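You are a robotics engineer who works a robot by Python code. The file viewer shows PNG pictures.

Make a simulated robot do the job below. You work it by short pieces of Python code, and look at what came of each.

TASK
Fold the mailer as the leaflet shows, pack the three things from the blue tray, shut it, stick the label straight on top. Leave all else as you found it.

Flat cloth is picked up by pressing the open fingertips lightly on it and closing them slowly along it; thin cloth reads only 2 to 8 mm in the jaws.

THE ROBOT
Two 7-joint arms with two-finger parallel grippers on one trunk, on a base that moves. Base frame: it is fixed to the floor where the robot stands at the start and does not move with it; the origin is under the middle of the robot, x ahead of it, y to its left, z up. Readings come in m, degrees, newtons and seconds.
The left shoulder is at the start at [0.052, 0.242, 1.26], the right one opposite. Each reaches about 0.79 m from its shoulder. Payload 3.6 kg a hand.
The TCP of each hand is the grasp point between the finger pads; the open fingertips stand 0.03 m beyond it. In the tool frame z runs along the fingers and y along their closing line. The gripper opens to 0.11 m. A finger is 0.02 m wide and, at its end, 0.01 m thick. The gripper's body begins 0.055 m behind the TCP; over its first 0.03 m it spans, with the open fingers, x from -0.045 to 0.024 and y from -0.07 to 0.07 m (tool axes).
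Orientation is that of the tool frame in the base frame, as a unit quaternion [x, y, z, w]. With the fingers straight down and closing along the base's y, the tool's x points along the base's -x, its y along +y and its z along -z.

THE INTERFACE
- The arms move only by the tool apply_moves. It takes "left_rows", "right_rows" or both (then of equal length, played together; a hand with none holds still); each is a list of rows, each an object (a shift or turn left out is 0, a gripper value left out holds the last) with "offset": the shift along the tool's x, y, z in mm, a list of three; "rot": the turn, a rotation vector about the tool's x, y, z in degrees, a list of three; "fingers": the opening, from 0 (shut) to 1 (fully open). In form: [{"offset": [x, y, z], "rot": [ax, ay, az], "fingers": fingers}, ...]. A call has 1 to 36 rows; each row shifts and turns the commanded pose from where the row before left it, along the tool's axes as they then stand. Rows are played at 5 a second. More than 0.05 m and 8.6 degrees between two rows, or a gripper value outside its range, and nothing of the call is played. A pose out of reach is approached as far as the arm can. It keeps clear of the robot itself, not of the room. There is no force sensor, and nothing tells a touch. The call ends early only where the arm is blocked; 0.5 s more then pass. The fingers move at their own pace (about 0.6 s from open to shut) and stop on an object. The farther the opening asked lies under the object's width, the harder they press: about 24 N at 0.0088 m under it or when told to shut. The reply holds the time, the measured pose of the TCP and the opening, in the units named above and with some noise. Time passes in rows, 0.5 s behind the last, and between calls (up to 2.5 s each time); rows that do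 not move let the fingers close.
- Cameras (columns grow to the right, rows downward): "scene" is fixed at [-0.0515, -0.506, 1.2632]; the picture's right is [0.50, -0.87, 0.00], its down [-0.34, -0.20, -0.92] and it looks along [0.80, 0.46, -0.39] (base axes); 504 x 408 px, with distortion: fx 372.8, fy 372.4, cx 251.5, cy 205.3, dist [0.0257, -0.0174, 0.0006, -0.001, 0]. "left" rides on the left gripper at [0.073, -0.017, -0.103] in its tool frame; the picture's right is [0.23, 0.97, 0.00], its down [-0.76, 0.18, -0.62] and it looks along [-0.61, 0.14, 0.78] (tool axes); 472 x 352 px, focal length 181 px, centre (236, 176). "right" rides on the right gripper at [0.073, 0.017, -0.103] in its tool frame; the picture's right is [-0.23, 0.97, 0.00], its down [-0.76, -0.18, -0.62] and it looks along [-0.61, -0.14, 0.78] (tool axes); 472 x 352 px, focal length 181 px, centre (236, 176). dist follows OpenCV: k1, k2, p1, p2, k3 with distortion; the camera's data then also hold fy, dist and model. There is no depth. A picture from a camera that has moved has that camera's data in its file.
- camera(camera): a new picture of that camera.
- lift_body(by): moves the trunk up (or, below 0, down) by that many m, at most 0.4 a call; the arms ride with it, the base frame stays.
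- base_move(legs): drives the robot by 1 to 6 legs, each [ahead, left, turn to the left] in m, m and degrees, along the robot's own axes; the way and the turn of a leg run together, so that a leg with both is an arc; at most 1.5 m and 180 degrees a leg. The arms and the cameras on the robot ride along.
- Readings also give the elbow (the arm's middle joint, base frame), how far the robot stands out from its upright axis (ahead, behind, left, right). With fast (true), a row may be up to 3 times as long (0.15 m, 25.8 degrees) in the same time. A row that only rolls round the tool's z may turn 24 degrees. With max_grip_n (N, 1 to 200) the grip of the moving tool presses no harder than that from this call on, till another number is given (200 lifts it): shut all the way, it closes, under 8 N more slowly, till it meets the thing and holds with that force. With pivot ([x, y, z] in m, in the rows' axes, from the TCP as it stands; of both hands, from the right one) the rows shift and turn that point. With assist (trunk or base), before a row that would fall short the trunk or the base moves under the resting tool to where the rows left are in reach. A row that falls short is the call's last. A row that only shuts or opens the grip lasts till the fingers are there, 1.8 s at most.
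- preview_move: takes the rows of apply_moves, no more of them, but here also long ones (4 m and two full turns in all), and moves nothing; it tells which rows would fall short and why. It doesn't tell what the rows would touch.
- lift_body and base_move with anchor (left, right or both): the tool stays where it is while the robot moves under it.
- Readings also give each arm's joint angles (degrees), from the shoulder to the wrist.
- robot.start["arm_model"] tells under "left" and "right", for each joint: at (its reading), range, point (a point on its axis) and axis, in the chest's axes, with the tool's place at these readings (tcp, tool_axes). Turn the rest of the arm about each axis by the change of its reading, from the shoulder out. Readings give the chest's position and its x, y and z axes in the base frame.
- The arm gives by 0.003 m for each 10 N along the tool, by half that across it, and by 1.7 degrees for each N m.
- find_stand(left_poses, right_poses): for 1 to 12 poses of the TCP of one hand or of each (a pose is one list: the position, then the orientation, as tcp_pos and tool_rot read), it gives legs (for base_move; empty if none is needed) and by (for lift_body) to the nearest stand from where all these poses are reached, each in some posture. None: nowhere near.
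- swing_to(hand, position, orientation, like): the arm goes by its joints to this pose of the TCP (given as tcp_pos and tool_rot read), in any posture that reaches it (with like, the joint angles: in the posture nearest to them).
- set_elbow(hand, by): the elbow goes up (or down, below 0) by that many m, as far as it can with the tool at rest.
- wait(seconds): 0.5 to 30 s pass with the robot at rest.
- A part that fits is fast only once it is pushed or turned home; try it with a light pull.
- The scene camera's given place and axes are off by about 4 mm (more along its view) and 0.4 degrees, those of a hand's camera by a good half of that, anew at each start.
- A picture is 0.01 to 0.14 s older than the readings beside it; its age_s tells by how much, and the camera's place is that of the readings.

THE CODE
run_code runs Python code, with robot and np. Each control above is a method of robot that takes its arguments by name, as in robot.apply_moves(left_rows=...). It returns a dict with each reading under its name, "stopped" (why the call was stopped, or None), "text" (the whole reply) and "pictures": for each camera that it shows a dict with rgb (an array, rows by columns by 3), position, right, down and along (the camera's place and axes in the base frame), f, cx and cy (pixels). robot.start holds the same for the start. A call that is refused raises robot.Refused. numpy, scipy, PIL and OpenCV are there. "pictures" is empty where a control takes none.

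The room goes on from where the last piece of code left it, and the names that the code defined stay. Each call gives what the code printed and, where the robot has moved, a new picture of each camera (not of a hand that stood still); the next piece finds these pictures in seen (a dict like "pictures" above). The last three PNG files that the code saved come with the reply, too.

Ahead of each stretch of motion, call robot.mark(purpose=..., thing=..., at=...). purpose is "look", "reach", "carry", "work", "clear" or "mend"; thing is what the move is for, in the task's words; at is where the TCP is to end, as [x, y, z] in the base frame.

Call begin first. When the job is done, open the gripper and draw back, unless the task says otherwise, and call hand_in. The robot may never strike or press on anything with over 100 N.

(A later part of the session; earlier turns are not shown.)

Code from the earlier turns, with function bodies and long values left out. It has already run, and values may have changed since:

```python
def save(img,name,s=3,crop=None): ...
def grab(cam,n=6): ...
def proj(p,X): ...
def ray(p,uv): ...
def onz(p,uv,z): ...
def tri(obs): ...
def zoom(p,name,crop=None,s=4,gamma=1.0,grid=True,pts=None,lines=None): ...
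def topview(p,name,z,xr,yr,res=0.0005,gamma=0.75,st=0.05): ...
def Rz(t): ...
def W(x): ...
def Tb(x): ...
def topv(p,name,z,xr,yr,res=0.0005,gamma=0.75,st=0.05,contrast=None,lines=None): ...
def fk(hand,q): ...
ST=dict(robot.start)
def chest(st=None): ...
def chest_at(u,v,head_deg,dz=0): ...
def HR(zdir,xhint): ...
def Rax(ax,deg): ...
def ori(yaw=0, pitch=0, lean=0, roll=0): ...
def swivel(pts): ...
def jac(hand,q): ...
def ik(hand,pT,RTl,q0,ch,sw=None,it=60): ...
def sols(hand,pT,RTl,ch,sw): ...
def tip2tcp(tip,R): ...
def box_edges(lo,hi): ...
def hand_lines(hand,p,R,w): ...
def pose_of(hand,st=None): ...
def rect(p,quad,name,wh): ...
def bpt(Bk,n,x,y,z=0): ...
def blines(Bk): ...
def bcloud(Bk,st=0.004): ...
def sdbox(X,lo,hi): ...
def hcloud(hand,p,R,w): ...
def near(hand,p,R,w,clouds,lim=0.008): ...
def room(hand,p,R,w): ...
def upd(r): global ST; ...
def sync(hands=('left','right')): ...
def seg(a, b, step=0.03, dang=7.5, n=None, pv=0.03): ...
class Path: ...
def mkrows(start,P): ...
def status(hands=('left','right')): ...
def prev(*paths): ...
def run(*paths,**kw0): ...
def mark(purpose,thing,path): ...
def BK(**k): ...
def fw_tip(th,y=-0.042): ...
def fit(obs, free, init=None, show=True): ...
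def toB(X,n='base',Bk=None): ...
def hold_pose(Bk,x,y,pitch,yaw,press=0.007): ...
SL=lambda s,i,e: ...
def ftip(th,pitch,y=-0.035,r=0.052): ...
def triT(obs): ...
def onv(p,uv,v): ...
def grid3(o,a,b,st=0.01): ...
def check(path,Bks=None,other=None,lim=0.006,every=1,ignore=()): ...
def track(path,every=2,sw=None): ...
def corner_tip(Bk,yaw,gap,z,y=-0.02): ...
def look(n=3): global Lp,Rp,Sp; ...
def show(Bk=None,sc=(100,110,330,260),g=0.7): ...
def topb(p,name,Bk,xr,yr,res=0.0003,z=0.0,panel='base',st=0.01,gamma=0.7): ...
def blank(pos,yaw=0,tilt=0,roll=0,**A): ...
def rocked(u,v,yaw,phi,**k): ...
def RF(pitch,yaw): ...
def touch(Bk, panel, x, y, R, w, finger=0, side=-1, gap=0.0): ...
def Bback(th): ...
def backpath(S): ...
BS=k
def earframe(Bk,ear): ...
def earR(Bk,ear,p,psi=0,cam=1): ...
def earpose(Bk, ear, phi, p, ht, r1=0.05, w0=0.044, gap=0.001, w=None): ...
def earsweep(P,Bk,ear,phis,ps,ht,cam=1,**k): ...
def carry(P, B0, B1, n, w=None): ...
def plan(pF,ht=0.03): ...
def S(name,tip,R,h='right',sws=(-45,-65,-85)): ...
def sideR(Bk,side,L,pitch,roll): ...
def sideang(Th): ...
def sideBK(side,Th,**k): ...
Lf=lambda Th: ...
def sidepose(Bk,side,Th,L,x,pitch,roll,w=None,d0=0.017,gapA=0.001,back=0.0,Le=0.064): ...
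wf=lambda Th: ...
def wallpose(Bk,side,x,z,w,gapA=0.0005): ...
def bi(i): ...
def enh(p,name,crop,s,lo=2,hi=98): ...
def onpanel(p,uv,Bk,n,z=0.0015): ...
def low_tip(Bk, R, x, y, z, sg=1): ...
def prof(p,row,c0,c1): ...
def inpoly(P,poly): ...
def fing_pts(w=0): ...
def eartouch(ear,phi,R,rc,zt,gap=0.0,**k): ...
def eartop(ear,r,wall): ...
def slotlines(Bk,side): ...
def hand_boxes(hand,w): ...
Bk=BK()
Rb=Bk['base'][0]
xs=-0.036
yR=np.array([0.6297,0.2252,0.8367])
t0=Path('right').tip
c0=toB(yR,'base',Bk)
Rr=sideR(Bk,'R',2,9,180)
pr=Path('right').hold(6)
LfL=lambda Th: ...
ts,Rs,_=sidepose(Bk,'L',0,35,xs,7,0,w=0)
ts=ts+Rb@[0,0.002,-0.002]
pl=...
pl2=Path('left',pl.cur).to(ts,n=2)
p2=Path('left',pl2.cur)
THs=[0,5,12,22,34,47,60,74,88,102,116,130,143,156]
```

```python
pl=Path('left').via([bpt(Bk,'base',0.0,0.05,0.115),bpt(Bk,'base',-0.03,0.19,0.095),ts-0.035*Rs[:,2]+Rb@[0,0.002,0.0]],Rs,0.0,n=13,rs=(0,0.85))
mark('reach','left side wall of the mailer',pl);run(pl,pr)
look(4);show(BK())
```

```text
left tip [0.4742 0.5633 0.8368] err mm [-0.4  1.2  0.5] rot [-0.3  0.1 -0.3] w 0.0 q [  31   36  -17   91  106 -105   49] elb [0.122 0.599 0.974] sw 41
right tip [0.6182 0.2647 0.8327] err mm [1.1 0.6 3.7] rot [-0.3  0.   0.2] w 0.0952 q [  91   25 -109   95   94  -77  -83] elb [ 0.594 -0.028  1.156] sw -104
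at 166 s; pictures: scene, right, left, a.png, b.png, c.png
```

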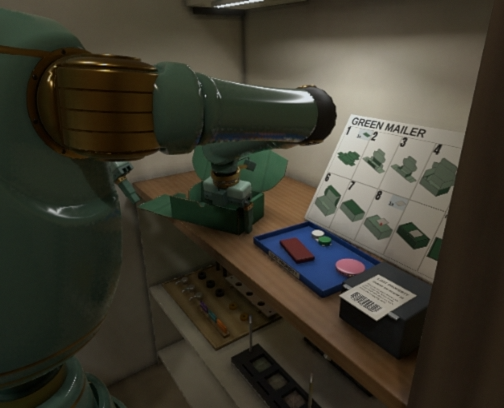

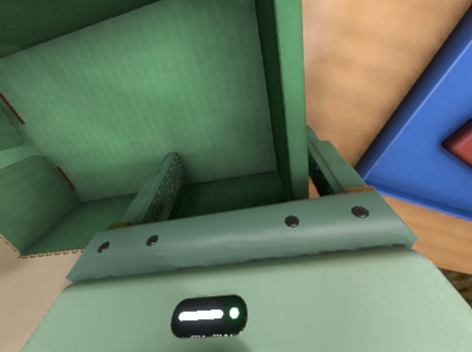

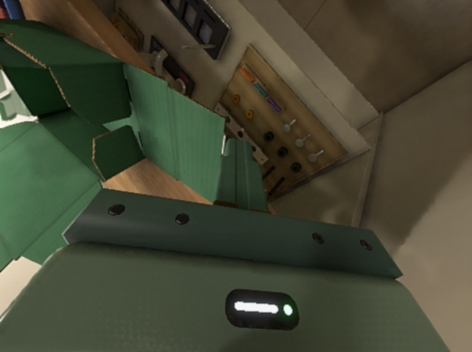

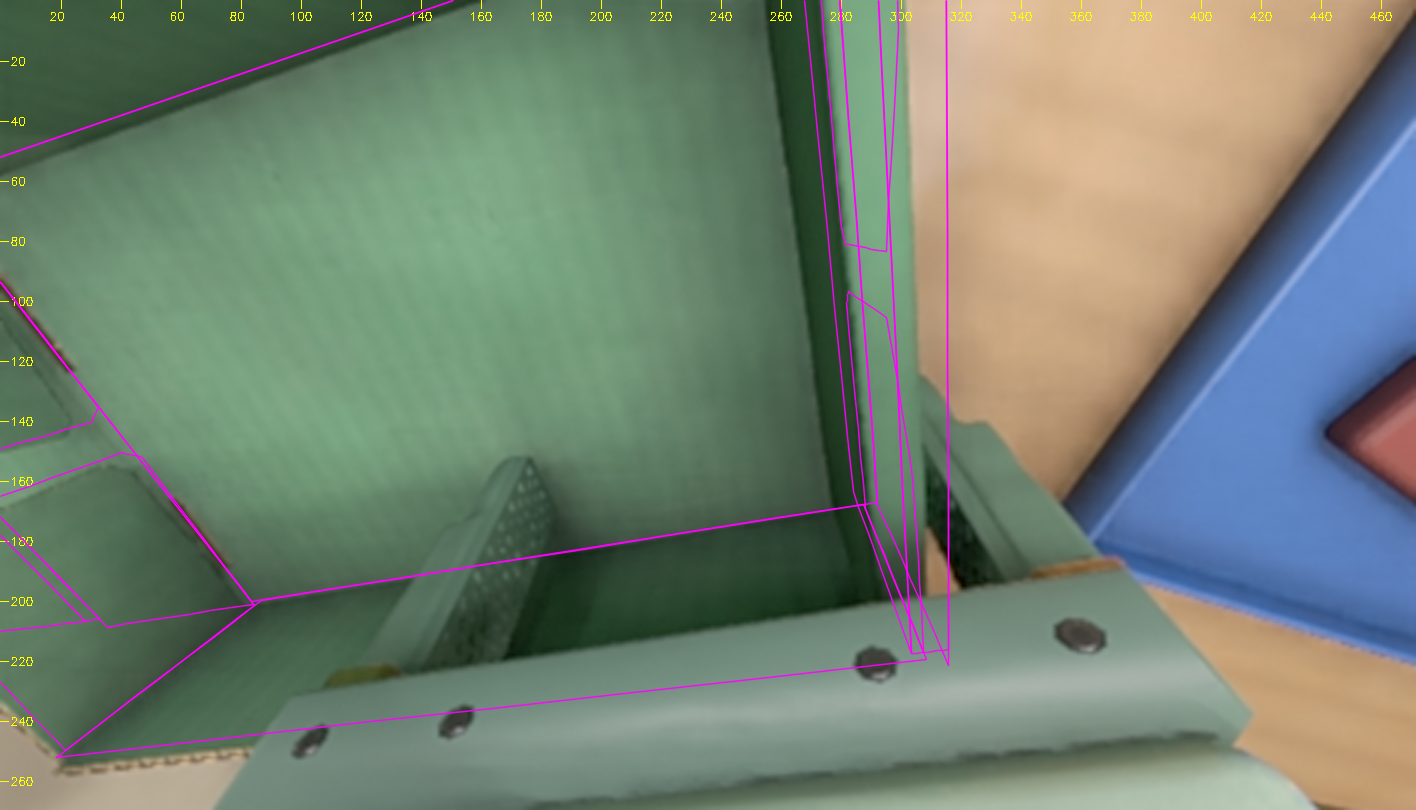

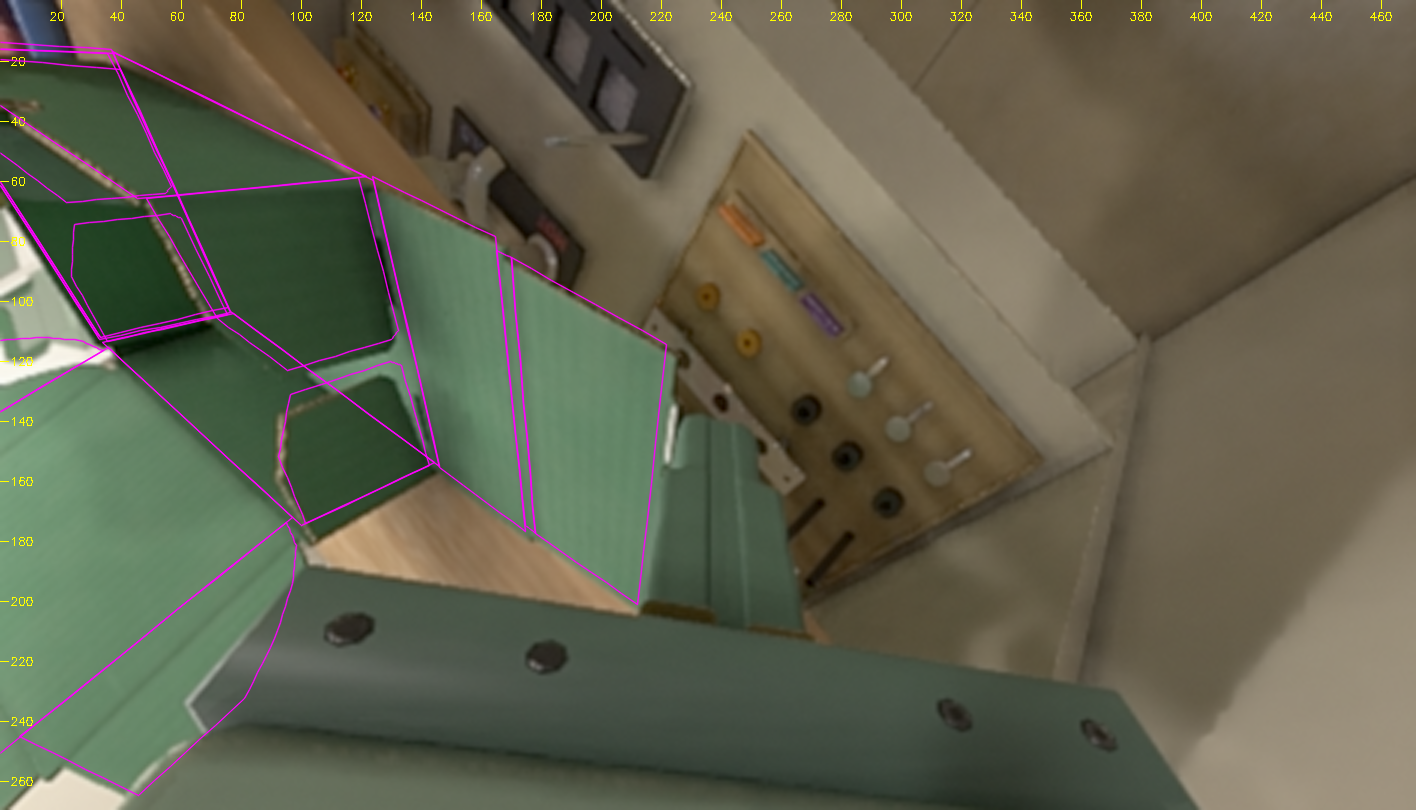

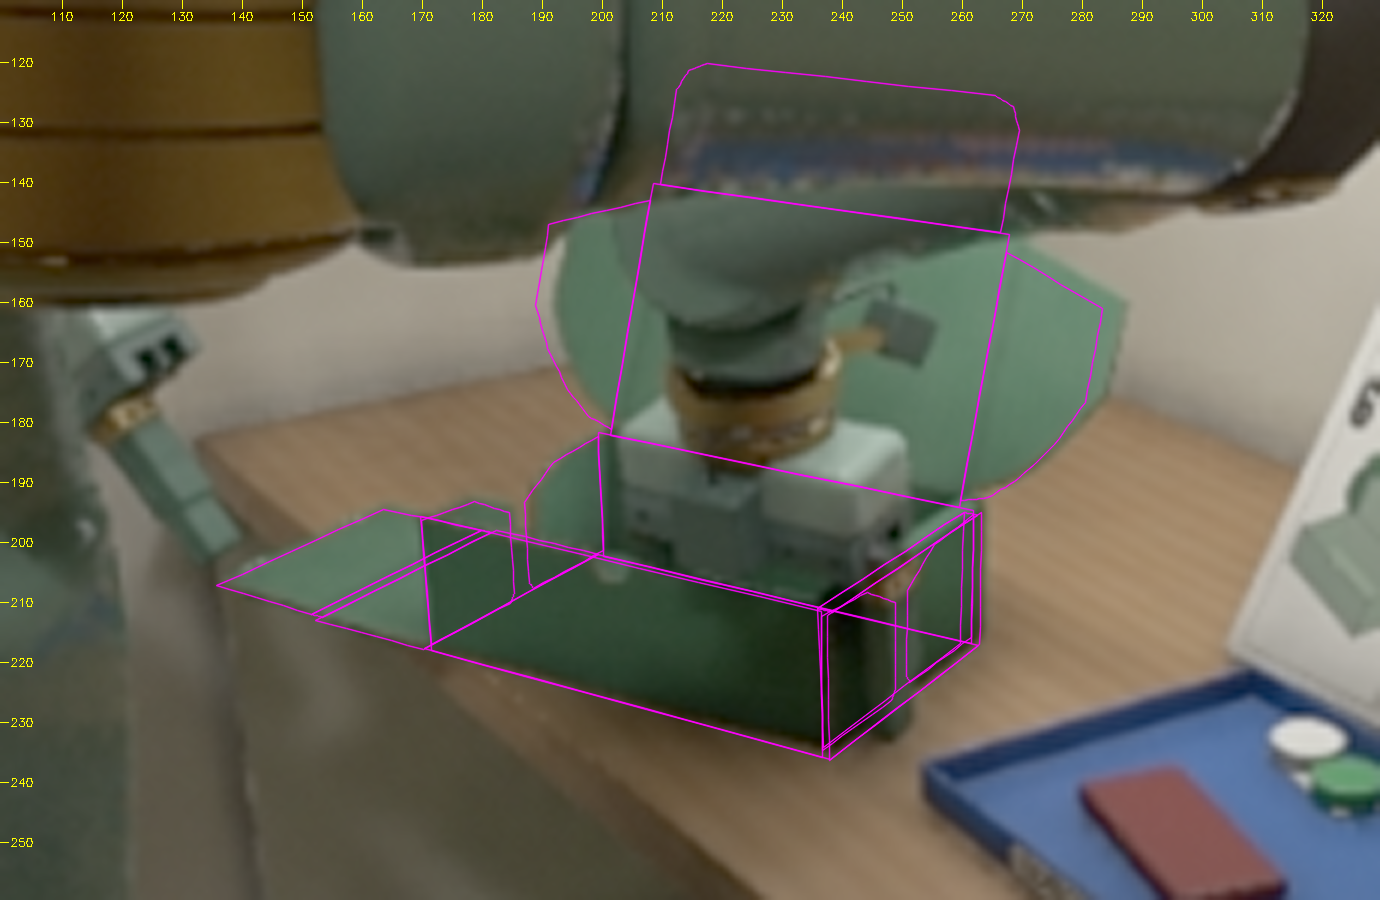

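```python
zoom(Lp,'a.png',(70,90,170,200),9,0.6,lines=blines(BK()))
zoom(Lp,'b.png',(190,100,260,210),9,0.6,lines=blines(BK()))
for B in (83,86,89):
    Bq=BK(B=B);print(B,proj(Lp,np.array([bpt(Bq,'BL',0,-0.0635),bpt(Bq,'BL',0.0595,-0.048),bpt(Bq,'BL',0.0595,-0.007),bpt(Bq,'BL',0,0)])).round(1).tolist())
```

```text
83 [[573.5, 419.0], [828.6, 242.8], [626.5, 121.3], [503.2, 235.2]]
86 [[583.2, 418.0], [825.2, 215.1], [619.7, 115.7], [503.2, 235.2]]
89 [[593.3, 415.9], [819.1, 188.7], [612.8, 111.0], [503.2, 235.2]]
at 166 s; pictures: a.png, b.png
```

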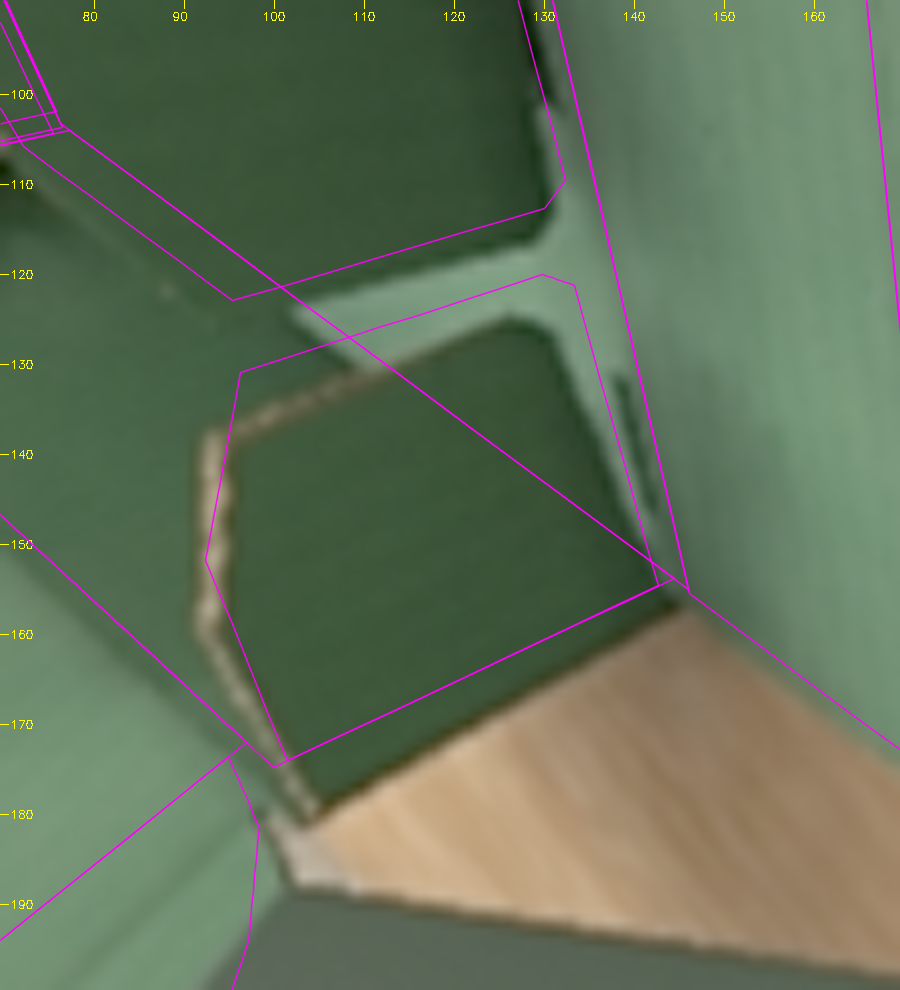

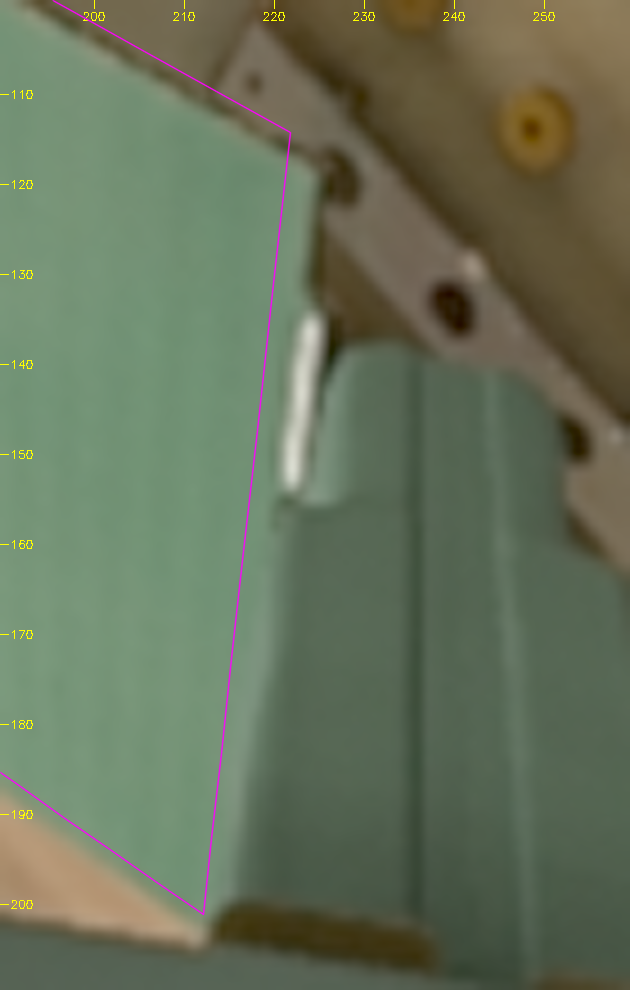

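```python
zoom(Lp,'a.png',(0,10,150,130),7,0.5)
```

```text
at 166 s; pictures: a.png
```

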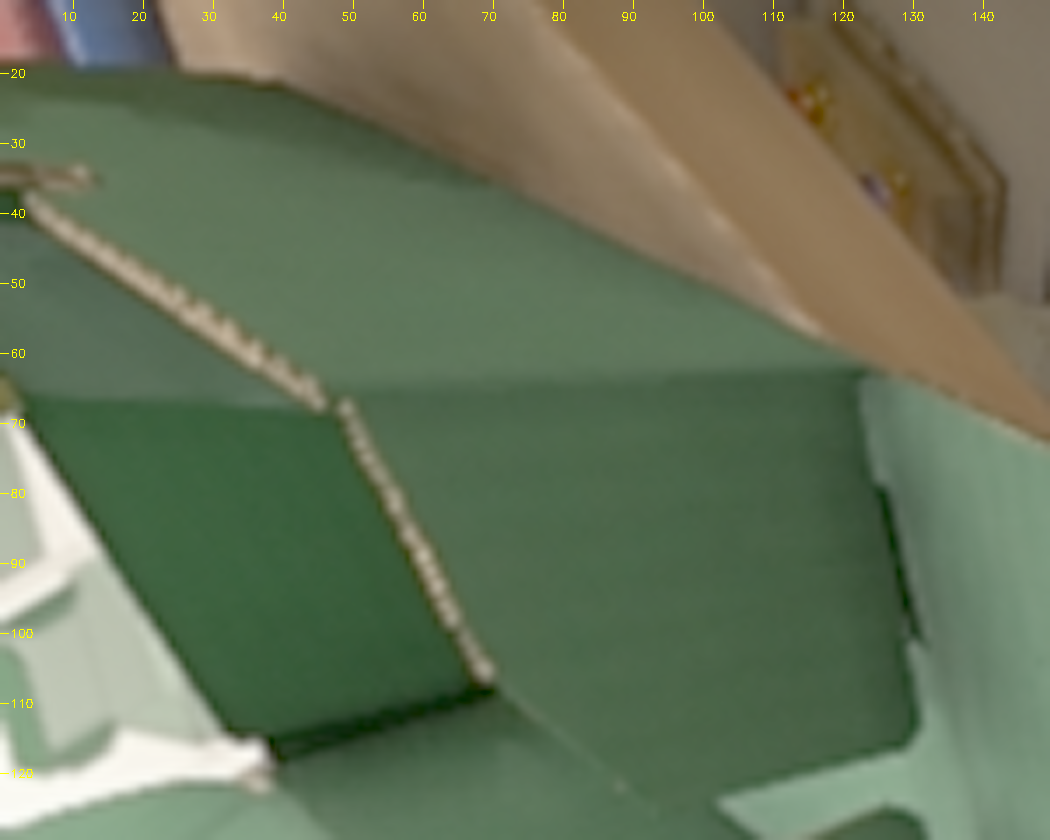

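```python
obs=[(Lp,(225.3,118.3),'IL',0.064,0.059),(Lp,(212.5,204.5),'IL',0.064,-0.059),
     (Lp,(49,66.7),'FL',0,0.0635),(Lp,(122.5,62),'FL',0,0.001,-0.0015),(Lp,(69,106),'FL',0.036,0.061),
     (Lp,(104.5,180),'BL',0,-0.0635),(Lp,(146,156),'BL',0,-0.001),(Lp,(92.5,159),'BL',0.036,-0.061),(Lp,(93,138),'BL',0.0595,-0.048)]
for o in obs: print(o[2:],proj(Lp,W(bpt(BK(),*o[2:])))[0].round(1),o[1])
k=fit(obs,['u','v','yaw','F','B','FL','BL'])
k=fit(obs,['u','v','F','B','FL','BL'])
```

```text
('IL', 0.064, 0.059) [221.8 114.3] (225.3, 118.3)
('IL', 0.064, -0.059) [212.1 201.1] (212.5, 204.5)
('FL', 0, 0.0635) [48.2 65.5] (49, 66.7)
('FL', 0, 0.001, -0.0015) [121.7  58.9] (122.5, 62)
('FL', 0.036, 0.061) [ 72.1 105.8] (69, 106)
('BL', 0, -0.0635) [101.5 174. ] (104.5, 180)
('BL', 0, -0.001) [143.8 154.1] (146, 156)
('BL', 0.036, -0.061) [ 92.4 151.7] (92.5, 159)
('BL', 0.0595, -0.048) [ 96.2 130.9] (93, 138)
{'u': np.float64(624.6), 'v': np.float64(339.3), 'yaw': np.float64(24.9), 'F': np.float64(88.7), 'B': np.float64(83.1), 'FL': np.float64(96.5), 'BL': np.float64(94.5)} res [-1.3  0.2  1.  -1.   0.6 -0.4  1.4  0.4  0.6 -0.6  0.7 -0.5 -0.8  0.1  0.  -0.2 -0.   0.1]
{'u': np.float64(624.8), 'v': np.float64(339.4), 'F': np.float64(88.6), 'B': np.float64(83.1), 'FL': np.float64(96.4), 'BL': np.float64(94.7)} res [-1.3  0.1  1.  -1.   0.6 -0.4  1.4  0.5  0.6 -0.6  0.7 -0.4 -0.7  0.2  0.  -0.2 -0.   0.1]
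at 166 s; pictures: none, as the robot has not moved
```

```python
BS['pos'][0]=0.6248;BS['pos'][1]=0.3392;BS['B']=84;BS['F']=89;BS['FL']=95;BS['BL']=94
Bk=BK();xs=-0.036
ts,Rs,_=sidepose(Bk,'L',0,35,xs,7,0,w=0,Le=0.0665)
ts=ts+Rb@[0,0.002,-0.002]
p1=Path('left').to(ts-0.02*Rs[:,2]+Rb@[0,0.001,0],Rs,n=1).to(ts,n=1)
tab=np.array([bpt(Bk,'IL',0.067,y,z) for y in np.linspace(0.021,0.047,8) for z in (-0.0015,0.0015)])
for p in [Path('left').cur]+p1.P: print(near('left',*p,{'tab':tab},0.02),room('left',*p))
p2=Path('left',p1.cur);THs=[0,5,12,22,34,47,60,74,88,102,116,130,143,156]
for Th in THs:
    t,R,w=sidepose(Bk,'L',Th,LfL(Th),xs,7,0,w=wf(Th),Le=0.0655);p2.to(t,R,w,n=1)
check(p2,lambda i:sideBK('L',THs[i]),Path('right'),lim=0.008)
print(Tb(ST['left_elbow']))
```

```text
[('tipp', 'tab', np.float64(17.4)), ('tipm', 'tab', np.float64(12.6))] {'table': 8170, 'wall': 13}
[('tipp', 'tab', np.float64(13.3)), ('tipm', 'tab', np.float64(4.4))] {'table': 8170, 'wall': 16}
[('tipp', 'tab', np.float64(11.9)), ('finp', 'tab', np.float64(14.5)), ('tipm', 'tab', np.float64(1.9)), ('finm', 'tab', np.float64(3.9))] {'table': 8170, 'wall': 26}
left 14 {('tipm', 'IL'): (0.6, 12), ('finm', 'IL'): (6.6, 0), 'table': (36, 13), 'wall': (29, 0), ('tipp', 'SL'): (3.8, 13)}
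[0.1223 0.5987 0.9737]
at 166 s; pictures: none, as the robot has not moved
```

```python
pa=Path('left');pa.P=p1.P+p2.P;pa.cur=p2.cur
mark('work','left side wall of the mailer',pa);run(pa);status(['right'])
look(3);show(sideBK('L',156))
```

```text
left tip [0.5534 0.4052 0.8979] err mm [-1.   0.1  0.3] rot [-0.3 -0.   0.1] w 0.0658 q [  38   20  -26   97   99 -101   65] elb [0.198 0.549 0.955] sw 32
right tip [0.6182 0.2646 0.8328] err mm [1.1 0.6 3.8] rot [-0.3  0.   0.3] w 0.0951 q [  91   26 -109   95   95  -77  -83] elb [ 0.596 -0.028  1.155] sw -104
at 170 s; pictures: scene, left, a.png, b.png, c.png
```

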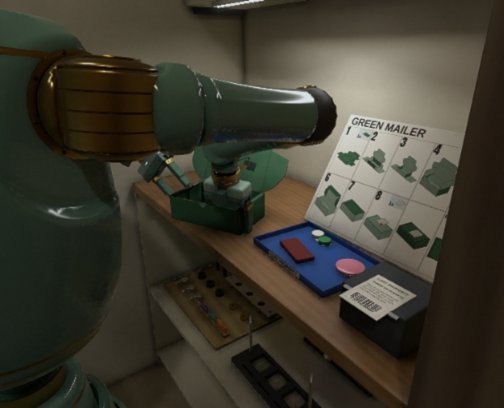

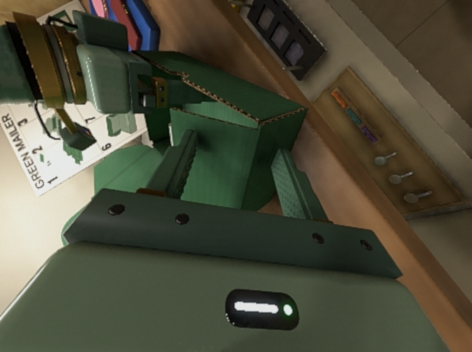

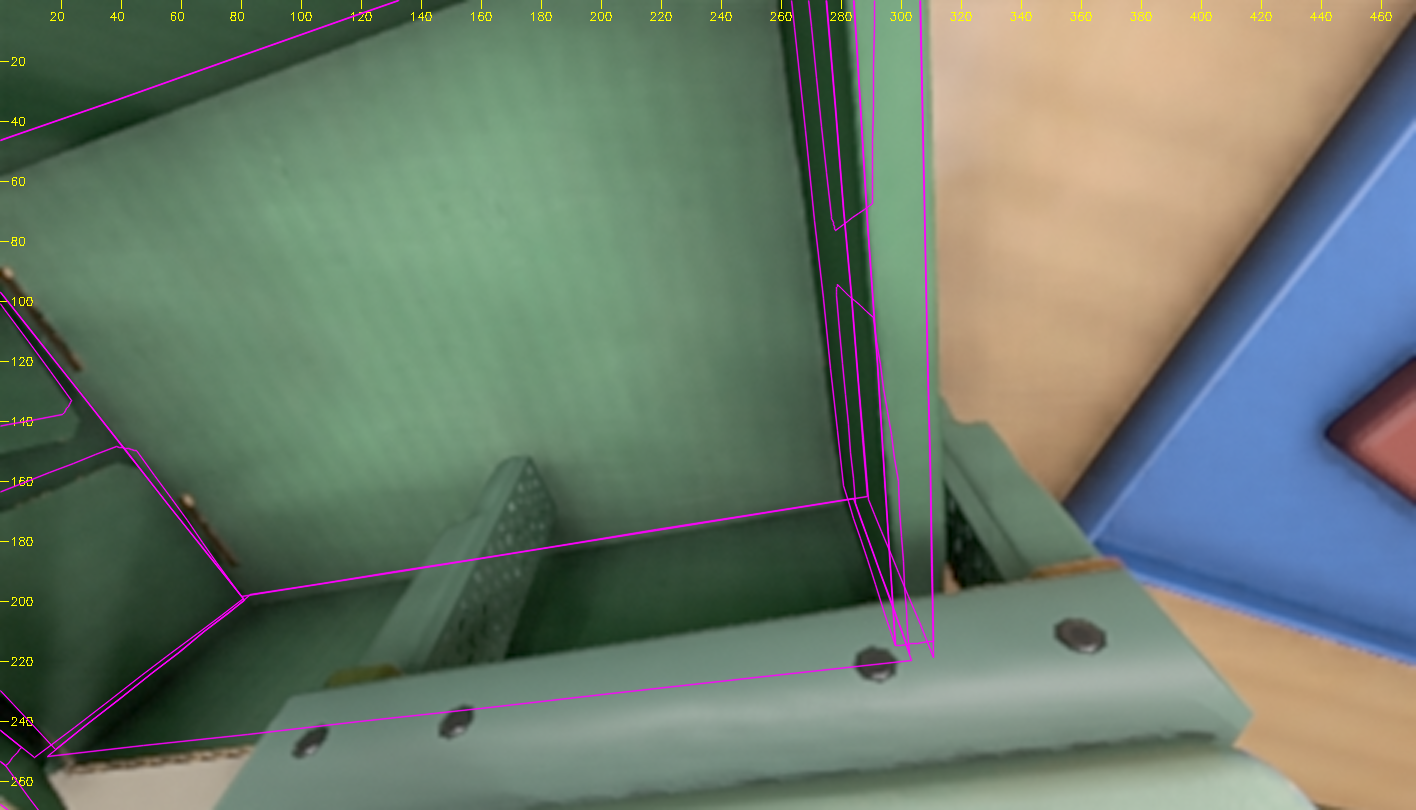

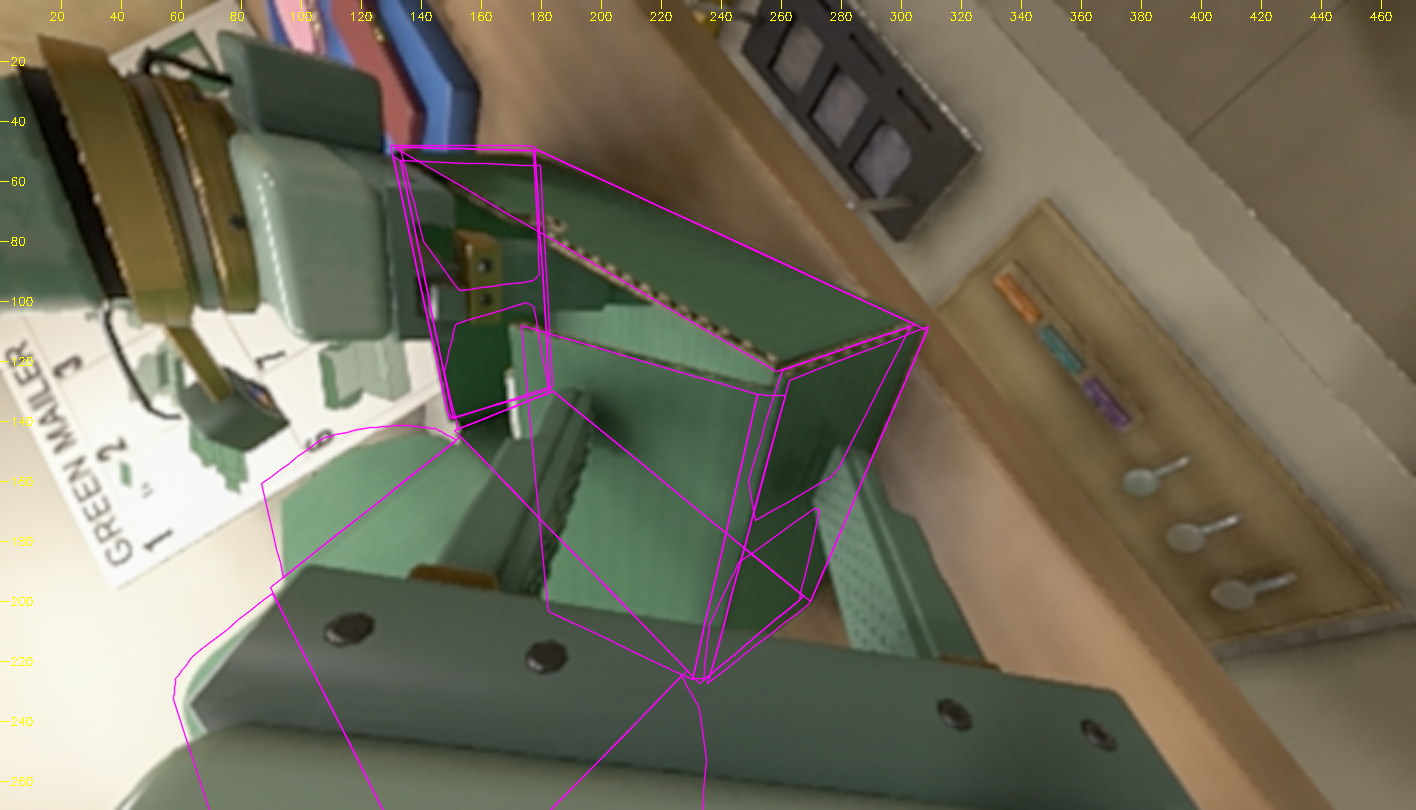

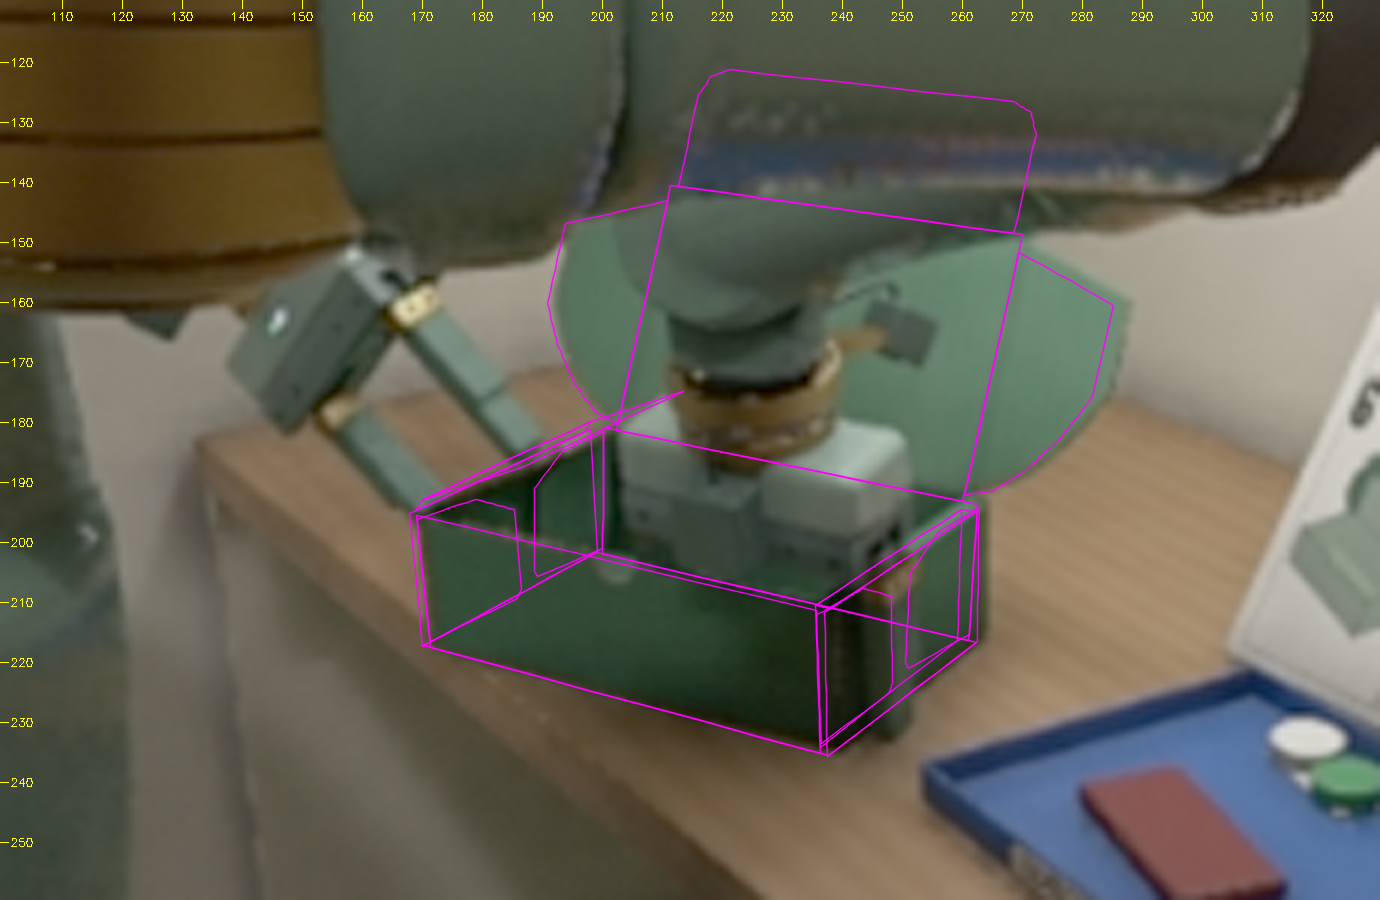

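```python
zoom(Lp,'a.png',(160,90,320,215),7,0.55,lines=blines(sideBK('L',156)))
zoom(Lp,'b.png',(160,90,320,215),7,0.55)
```

```text
at 170 s; pictures: a.png, b.png
```

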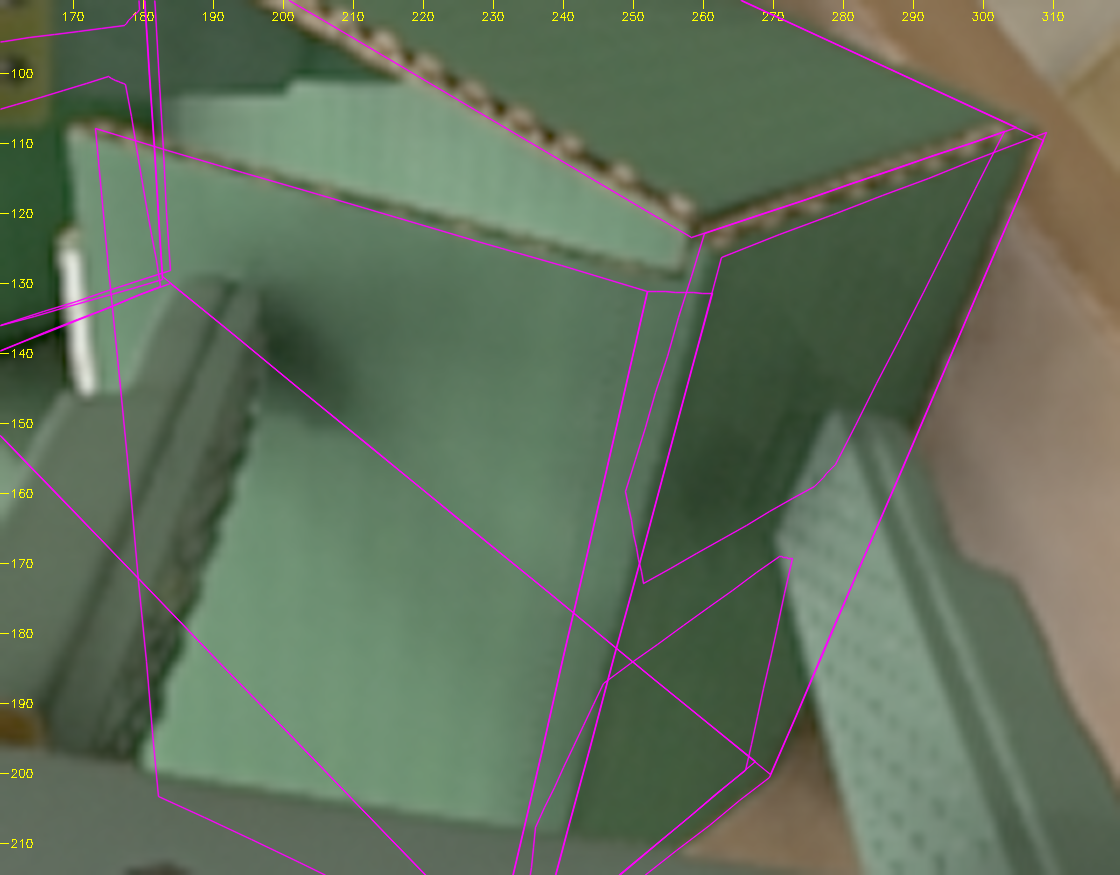

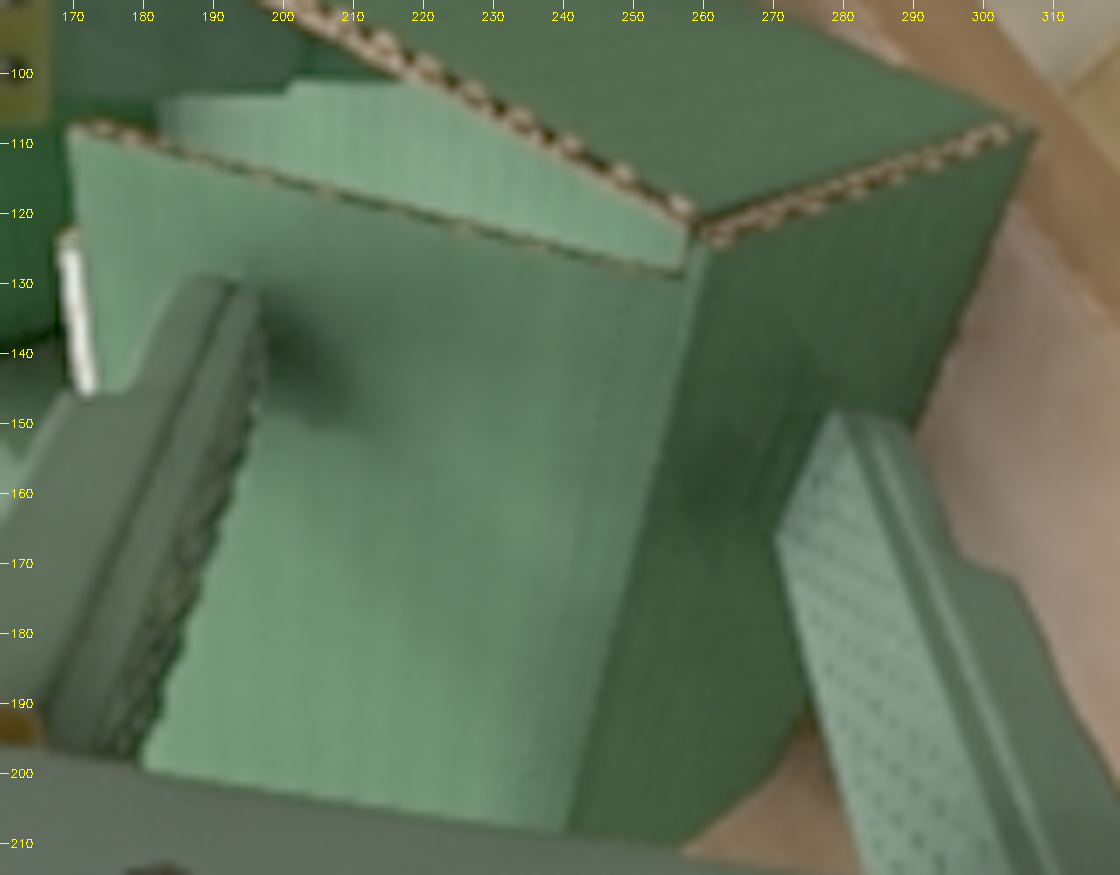

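```python
BS['pos'][0]+=0.002*0.4226;BS['pos'][1]-=0.002*0.906
Bk=BK()
p2=Path('left');THs=[167,180,193,206,218,229,239,248];wl=p2.cur[2]
L2=lambda Th:np.interp(Th,[156,167,180,193,206,218,229,239,248],[45,42,37,31,25,19,12.5,6,0])
D0=lambda Th:np.interp(Th,[156,193,229,248],[0.019,0.019,0.011,0.0065])
for Th in THs:
    t,R,w=sidepose(Bk,'L',Th,L2(Th),xs,7,0,d0=D0(Th),gapA=0.0012)
    if abs(w-wl)<0.0035: t,R,w=sidepose(Bk,'L',Th,L2(Th),xs,7,0,d0=D0(Th),w=wl)
    p2.to(t,R,w,n=1);wl=w
    print(Th,toB(t,'base',Bk).round(4),round(w,4))
check(p2,lambda i:sideBK('L',THs[i]),Path('right'),lim=0.004)
```

```text
167 [-0.036   0.0888  0.0603] 0.0616
180 [-0.036   0.0884  0.0528] 0.0616
193 [-0.036   0.0878  0.0471] 0.0558
206 [-0.036   0.0888  0.0389] 0.0558
218 [-0.036   0.0886  0.0325] 0.0488
229 [-0.036   0.0907  0.0265] 0.0431
239 [-0.036   0.0934  0.0214] 0.0368
248 [-0.036   0.0965  0.0169] 0.0304
left 8 {('tipp', 'SL'): (2.7, 4), ('tipm', 'IL'): (0.4, 4), 'table': (17, 7), 'wall': (151, 0), ('finp', 'SL'): (2.7, 7), ('finp', 'PL'): (2.7, 7)}
at 170 s; pictures: none, as the robot has not moved
```

```python
R0=sideR(Bk,'L',0,7,0)
for wc,wa,z in ((0.022,0.025,0.0135),(0.012,0.020,0.011),(0.0,0.013,0.0105),(0.0,0.0098,0.0105)):
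    p2.to(wallpose(Bk,'L',xs,z,wa),R0,wc,n=1)
p2.hold(2)
mark('work','left side wall of the mailer',p2);run(p2);status(['right'])
look(4);show(sideBK('L',270))
```

```text
left tip [0.5485 0.4183 0.8488] err mm [0.3 0.  7.3] rot [ 0.1 -0.5  0.1] w 0.0089 q [  54   14  -55   92   87 -130  102] elb [0.274 0.537 0.998] sw 49
right tip [0.618  0.2647 0.8328] err mm [0.9 0.7 3.8] rot [-0.3 -0.1  0.4] w 0.0952 q [  91   25 -109   95   94  -77  -83] elb [ 0.596 -0.028  1.155] sw -104
at 173 s; pictures: scene, left, a.png, b.png, c.png
```

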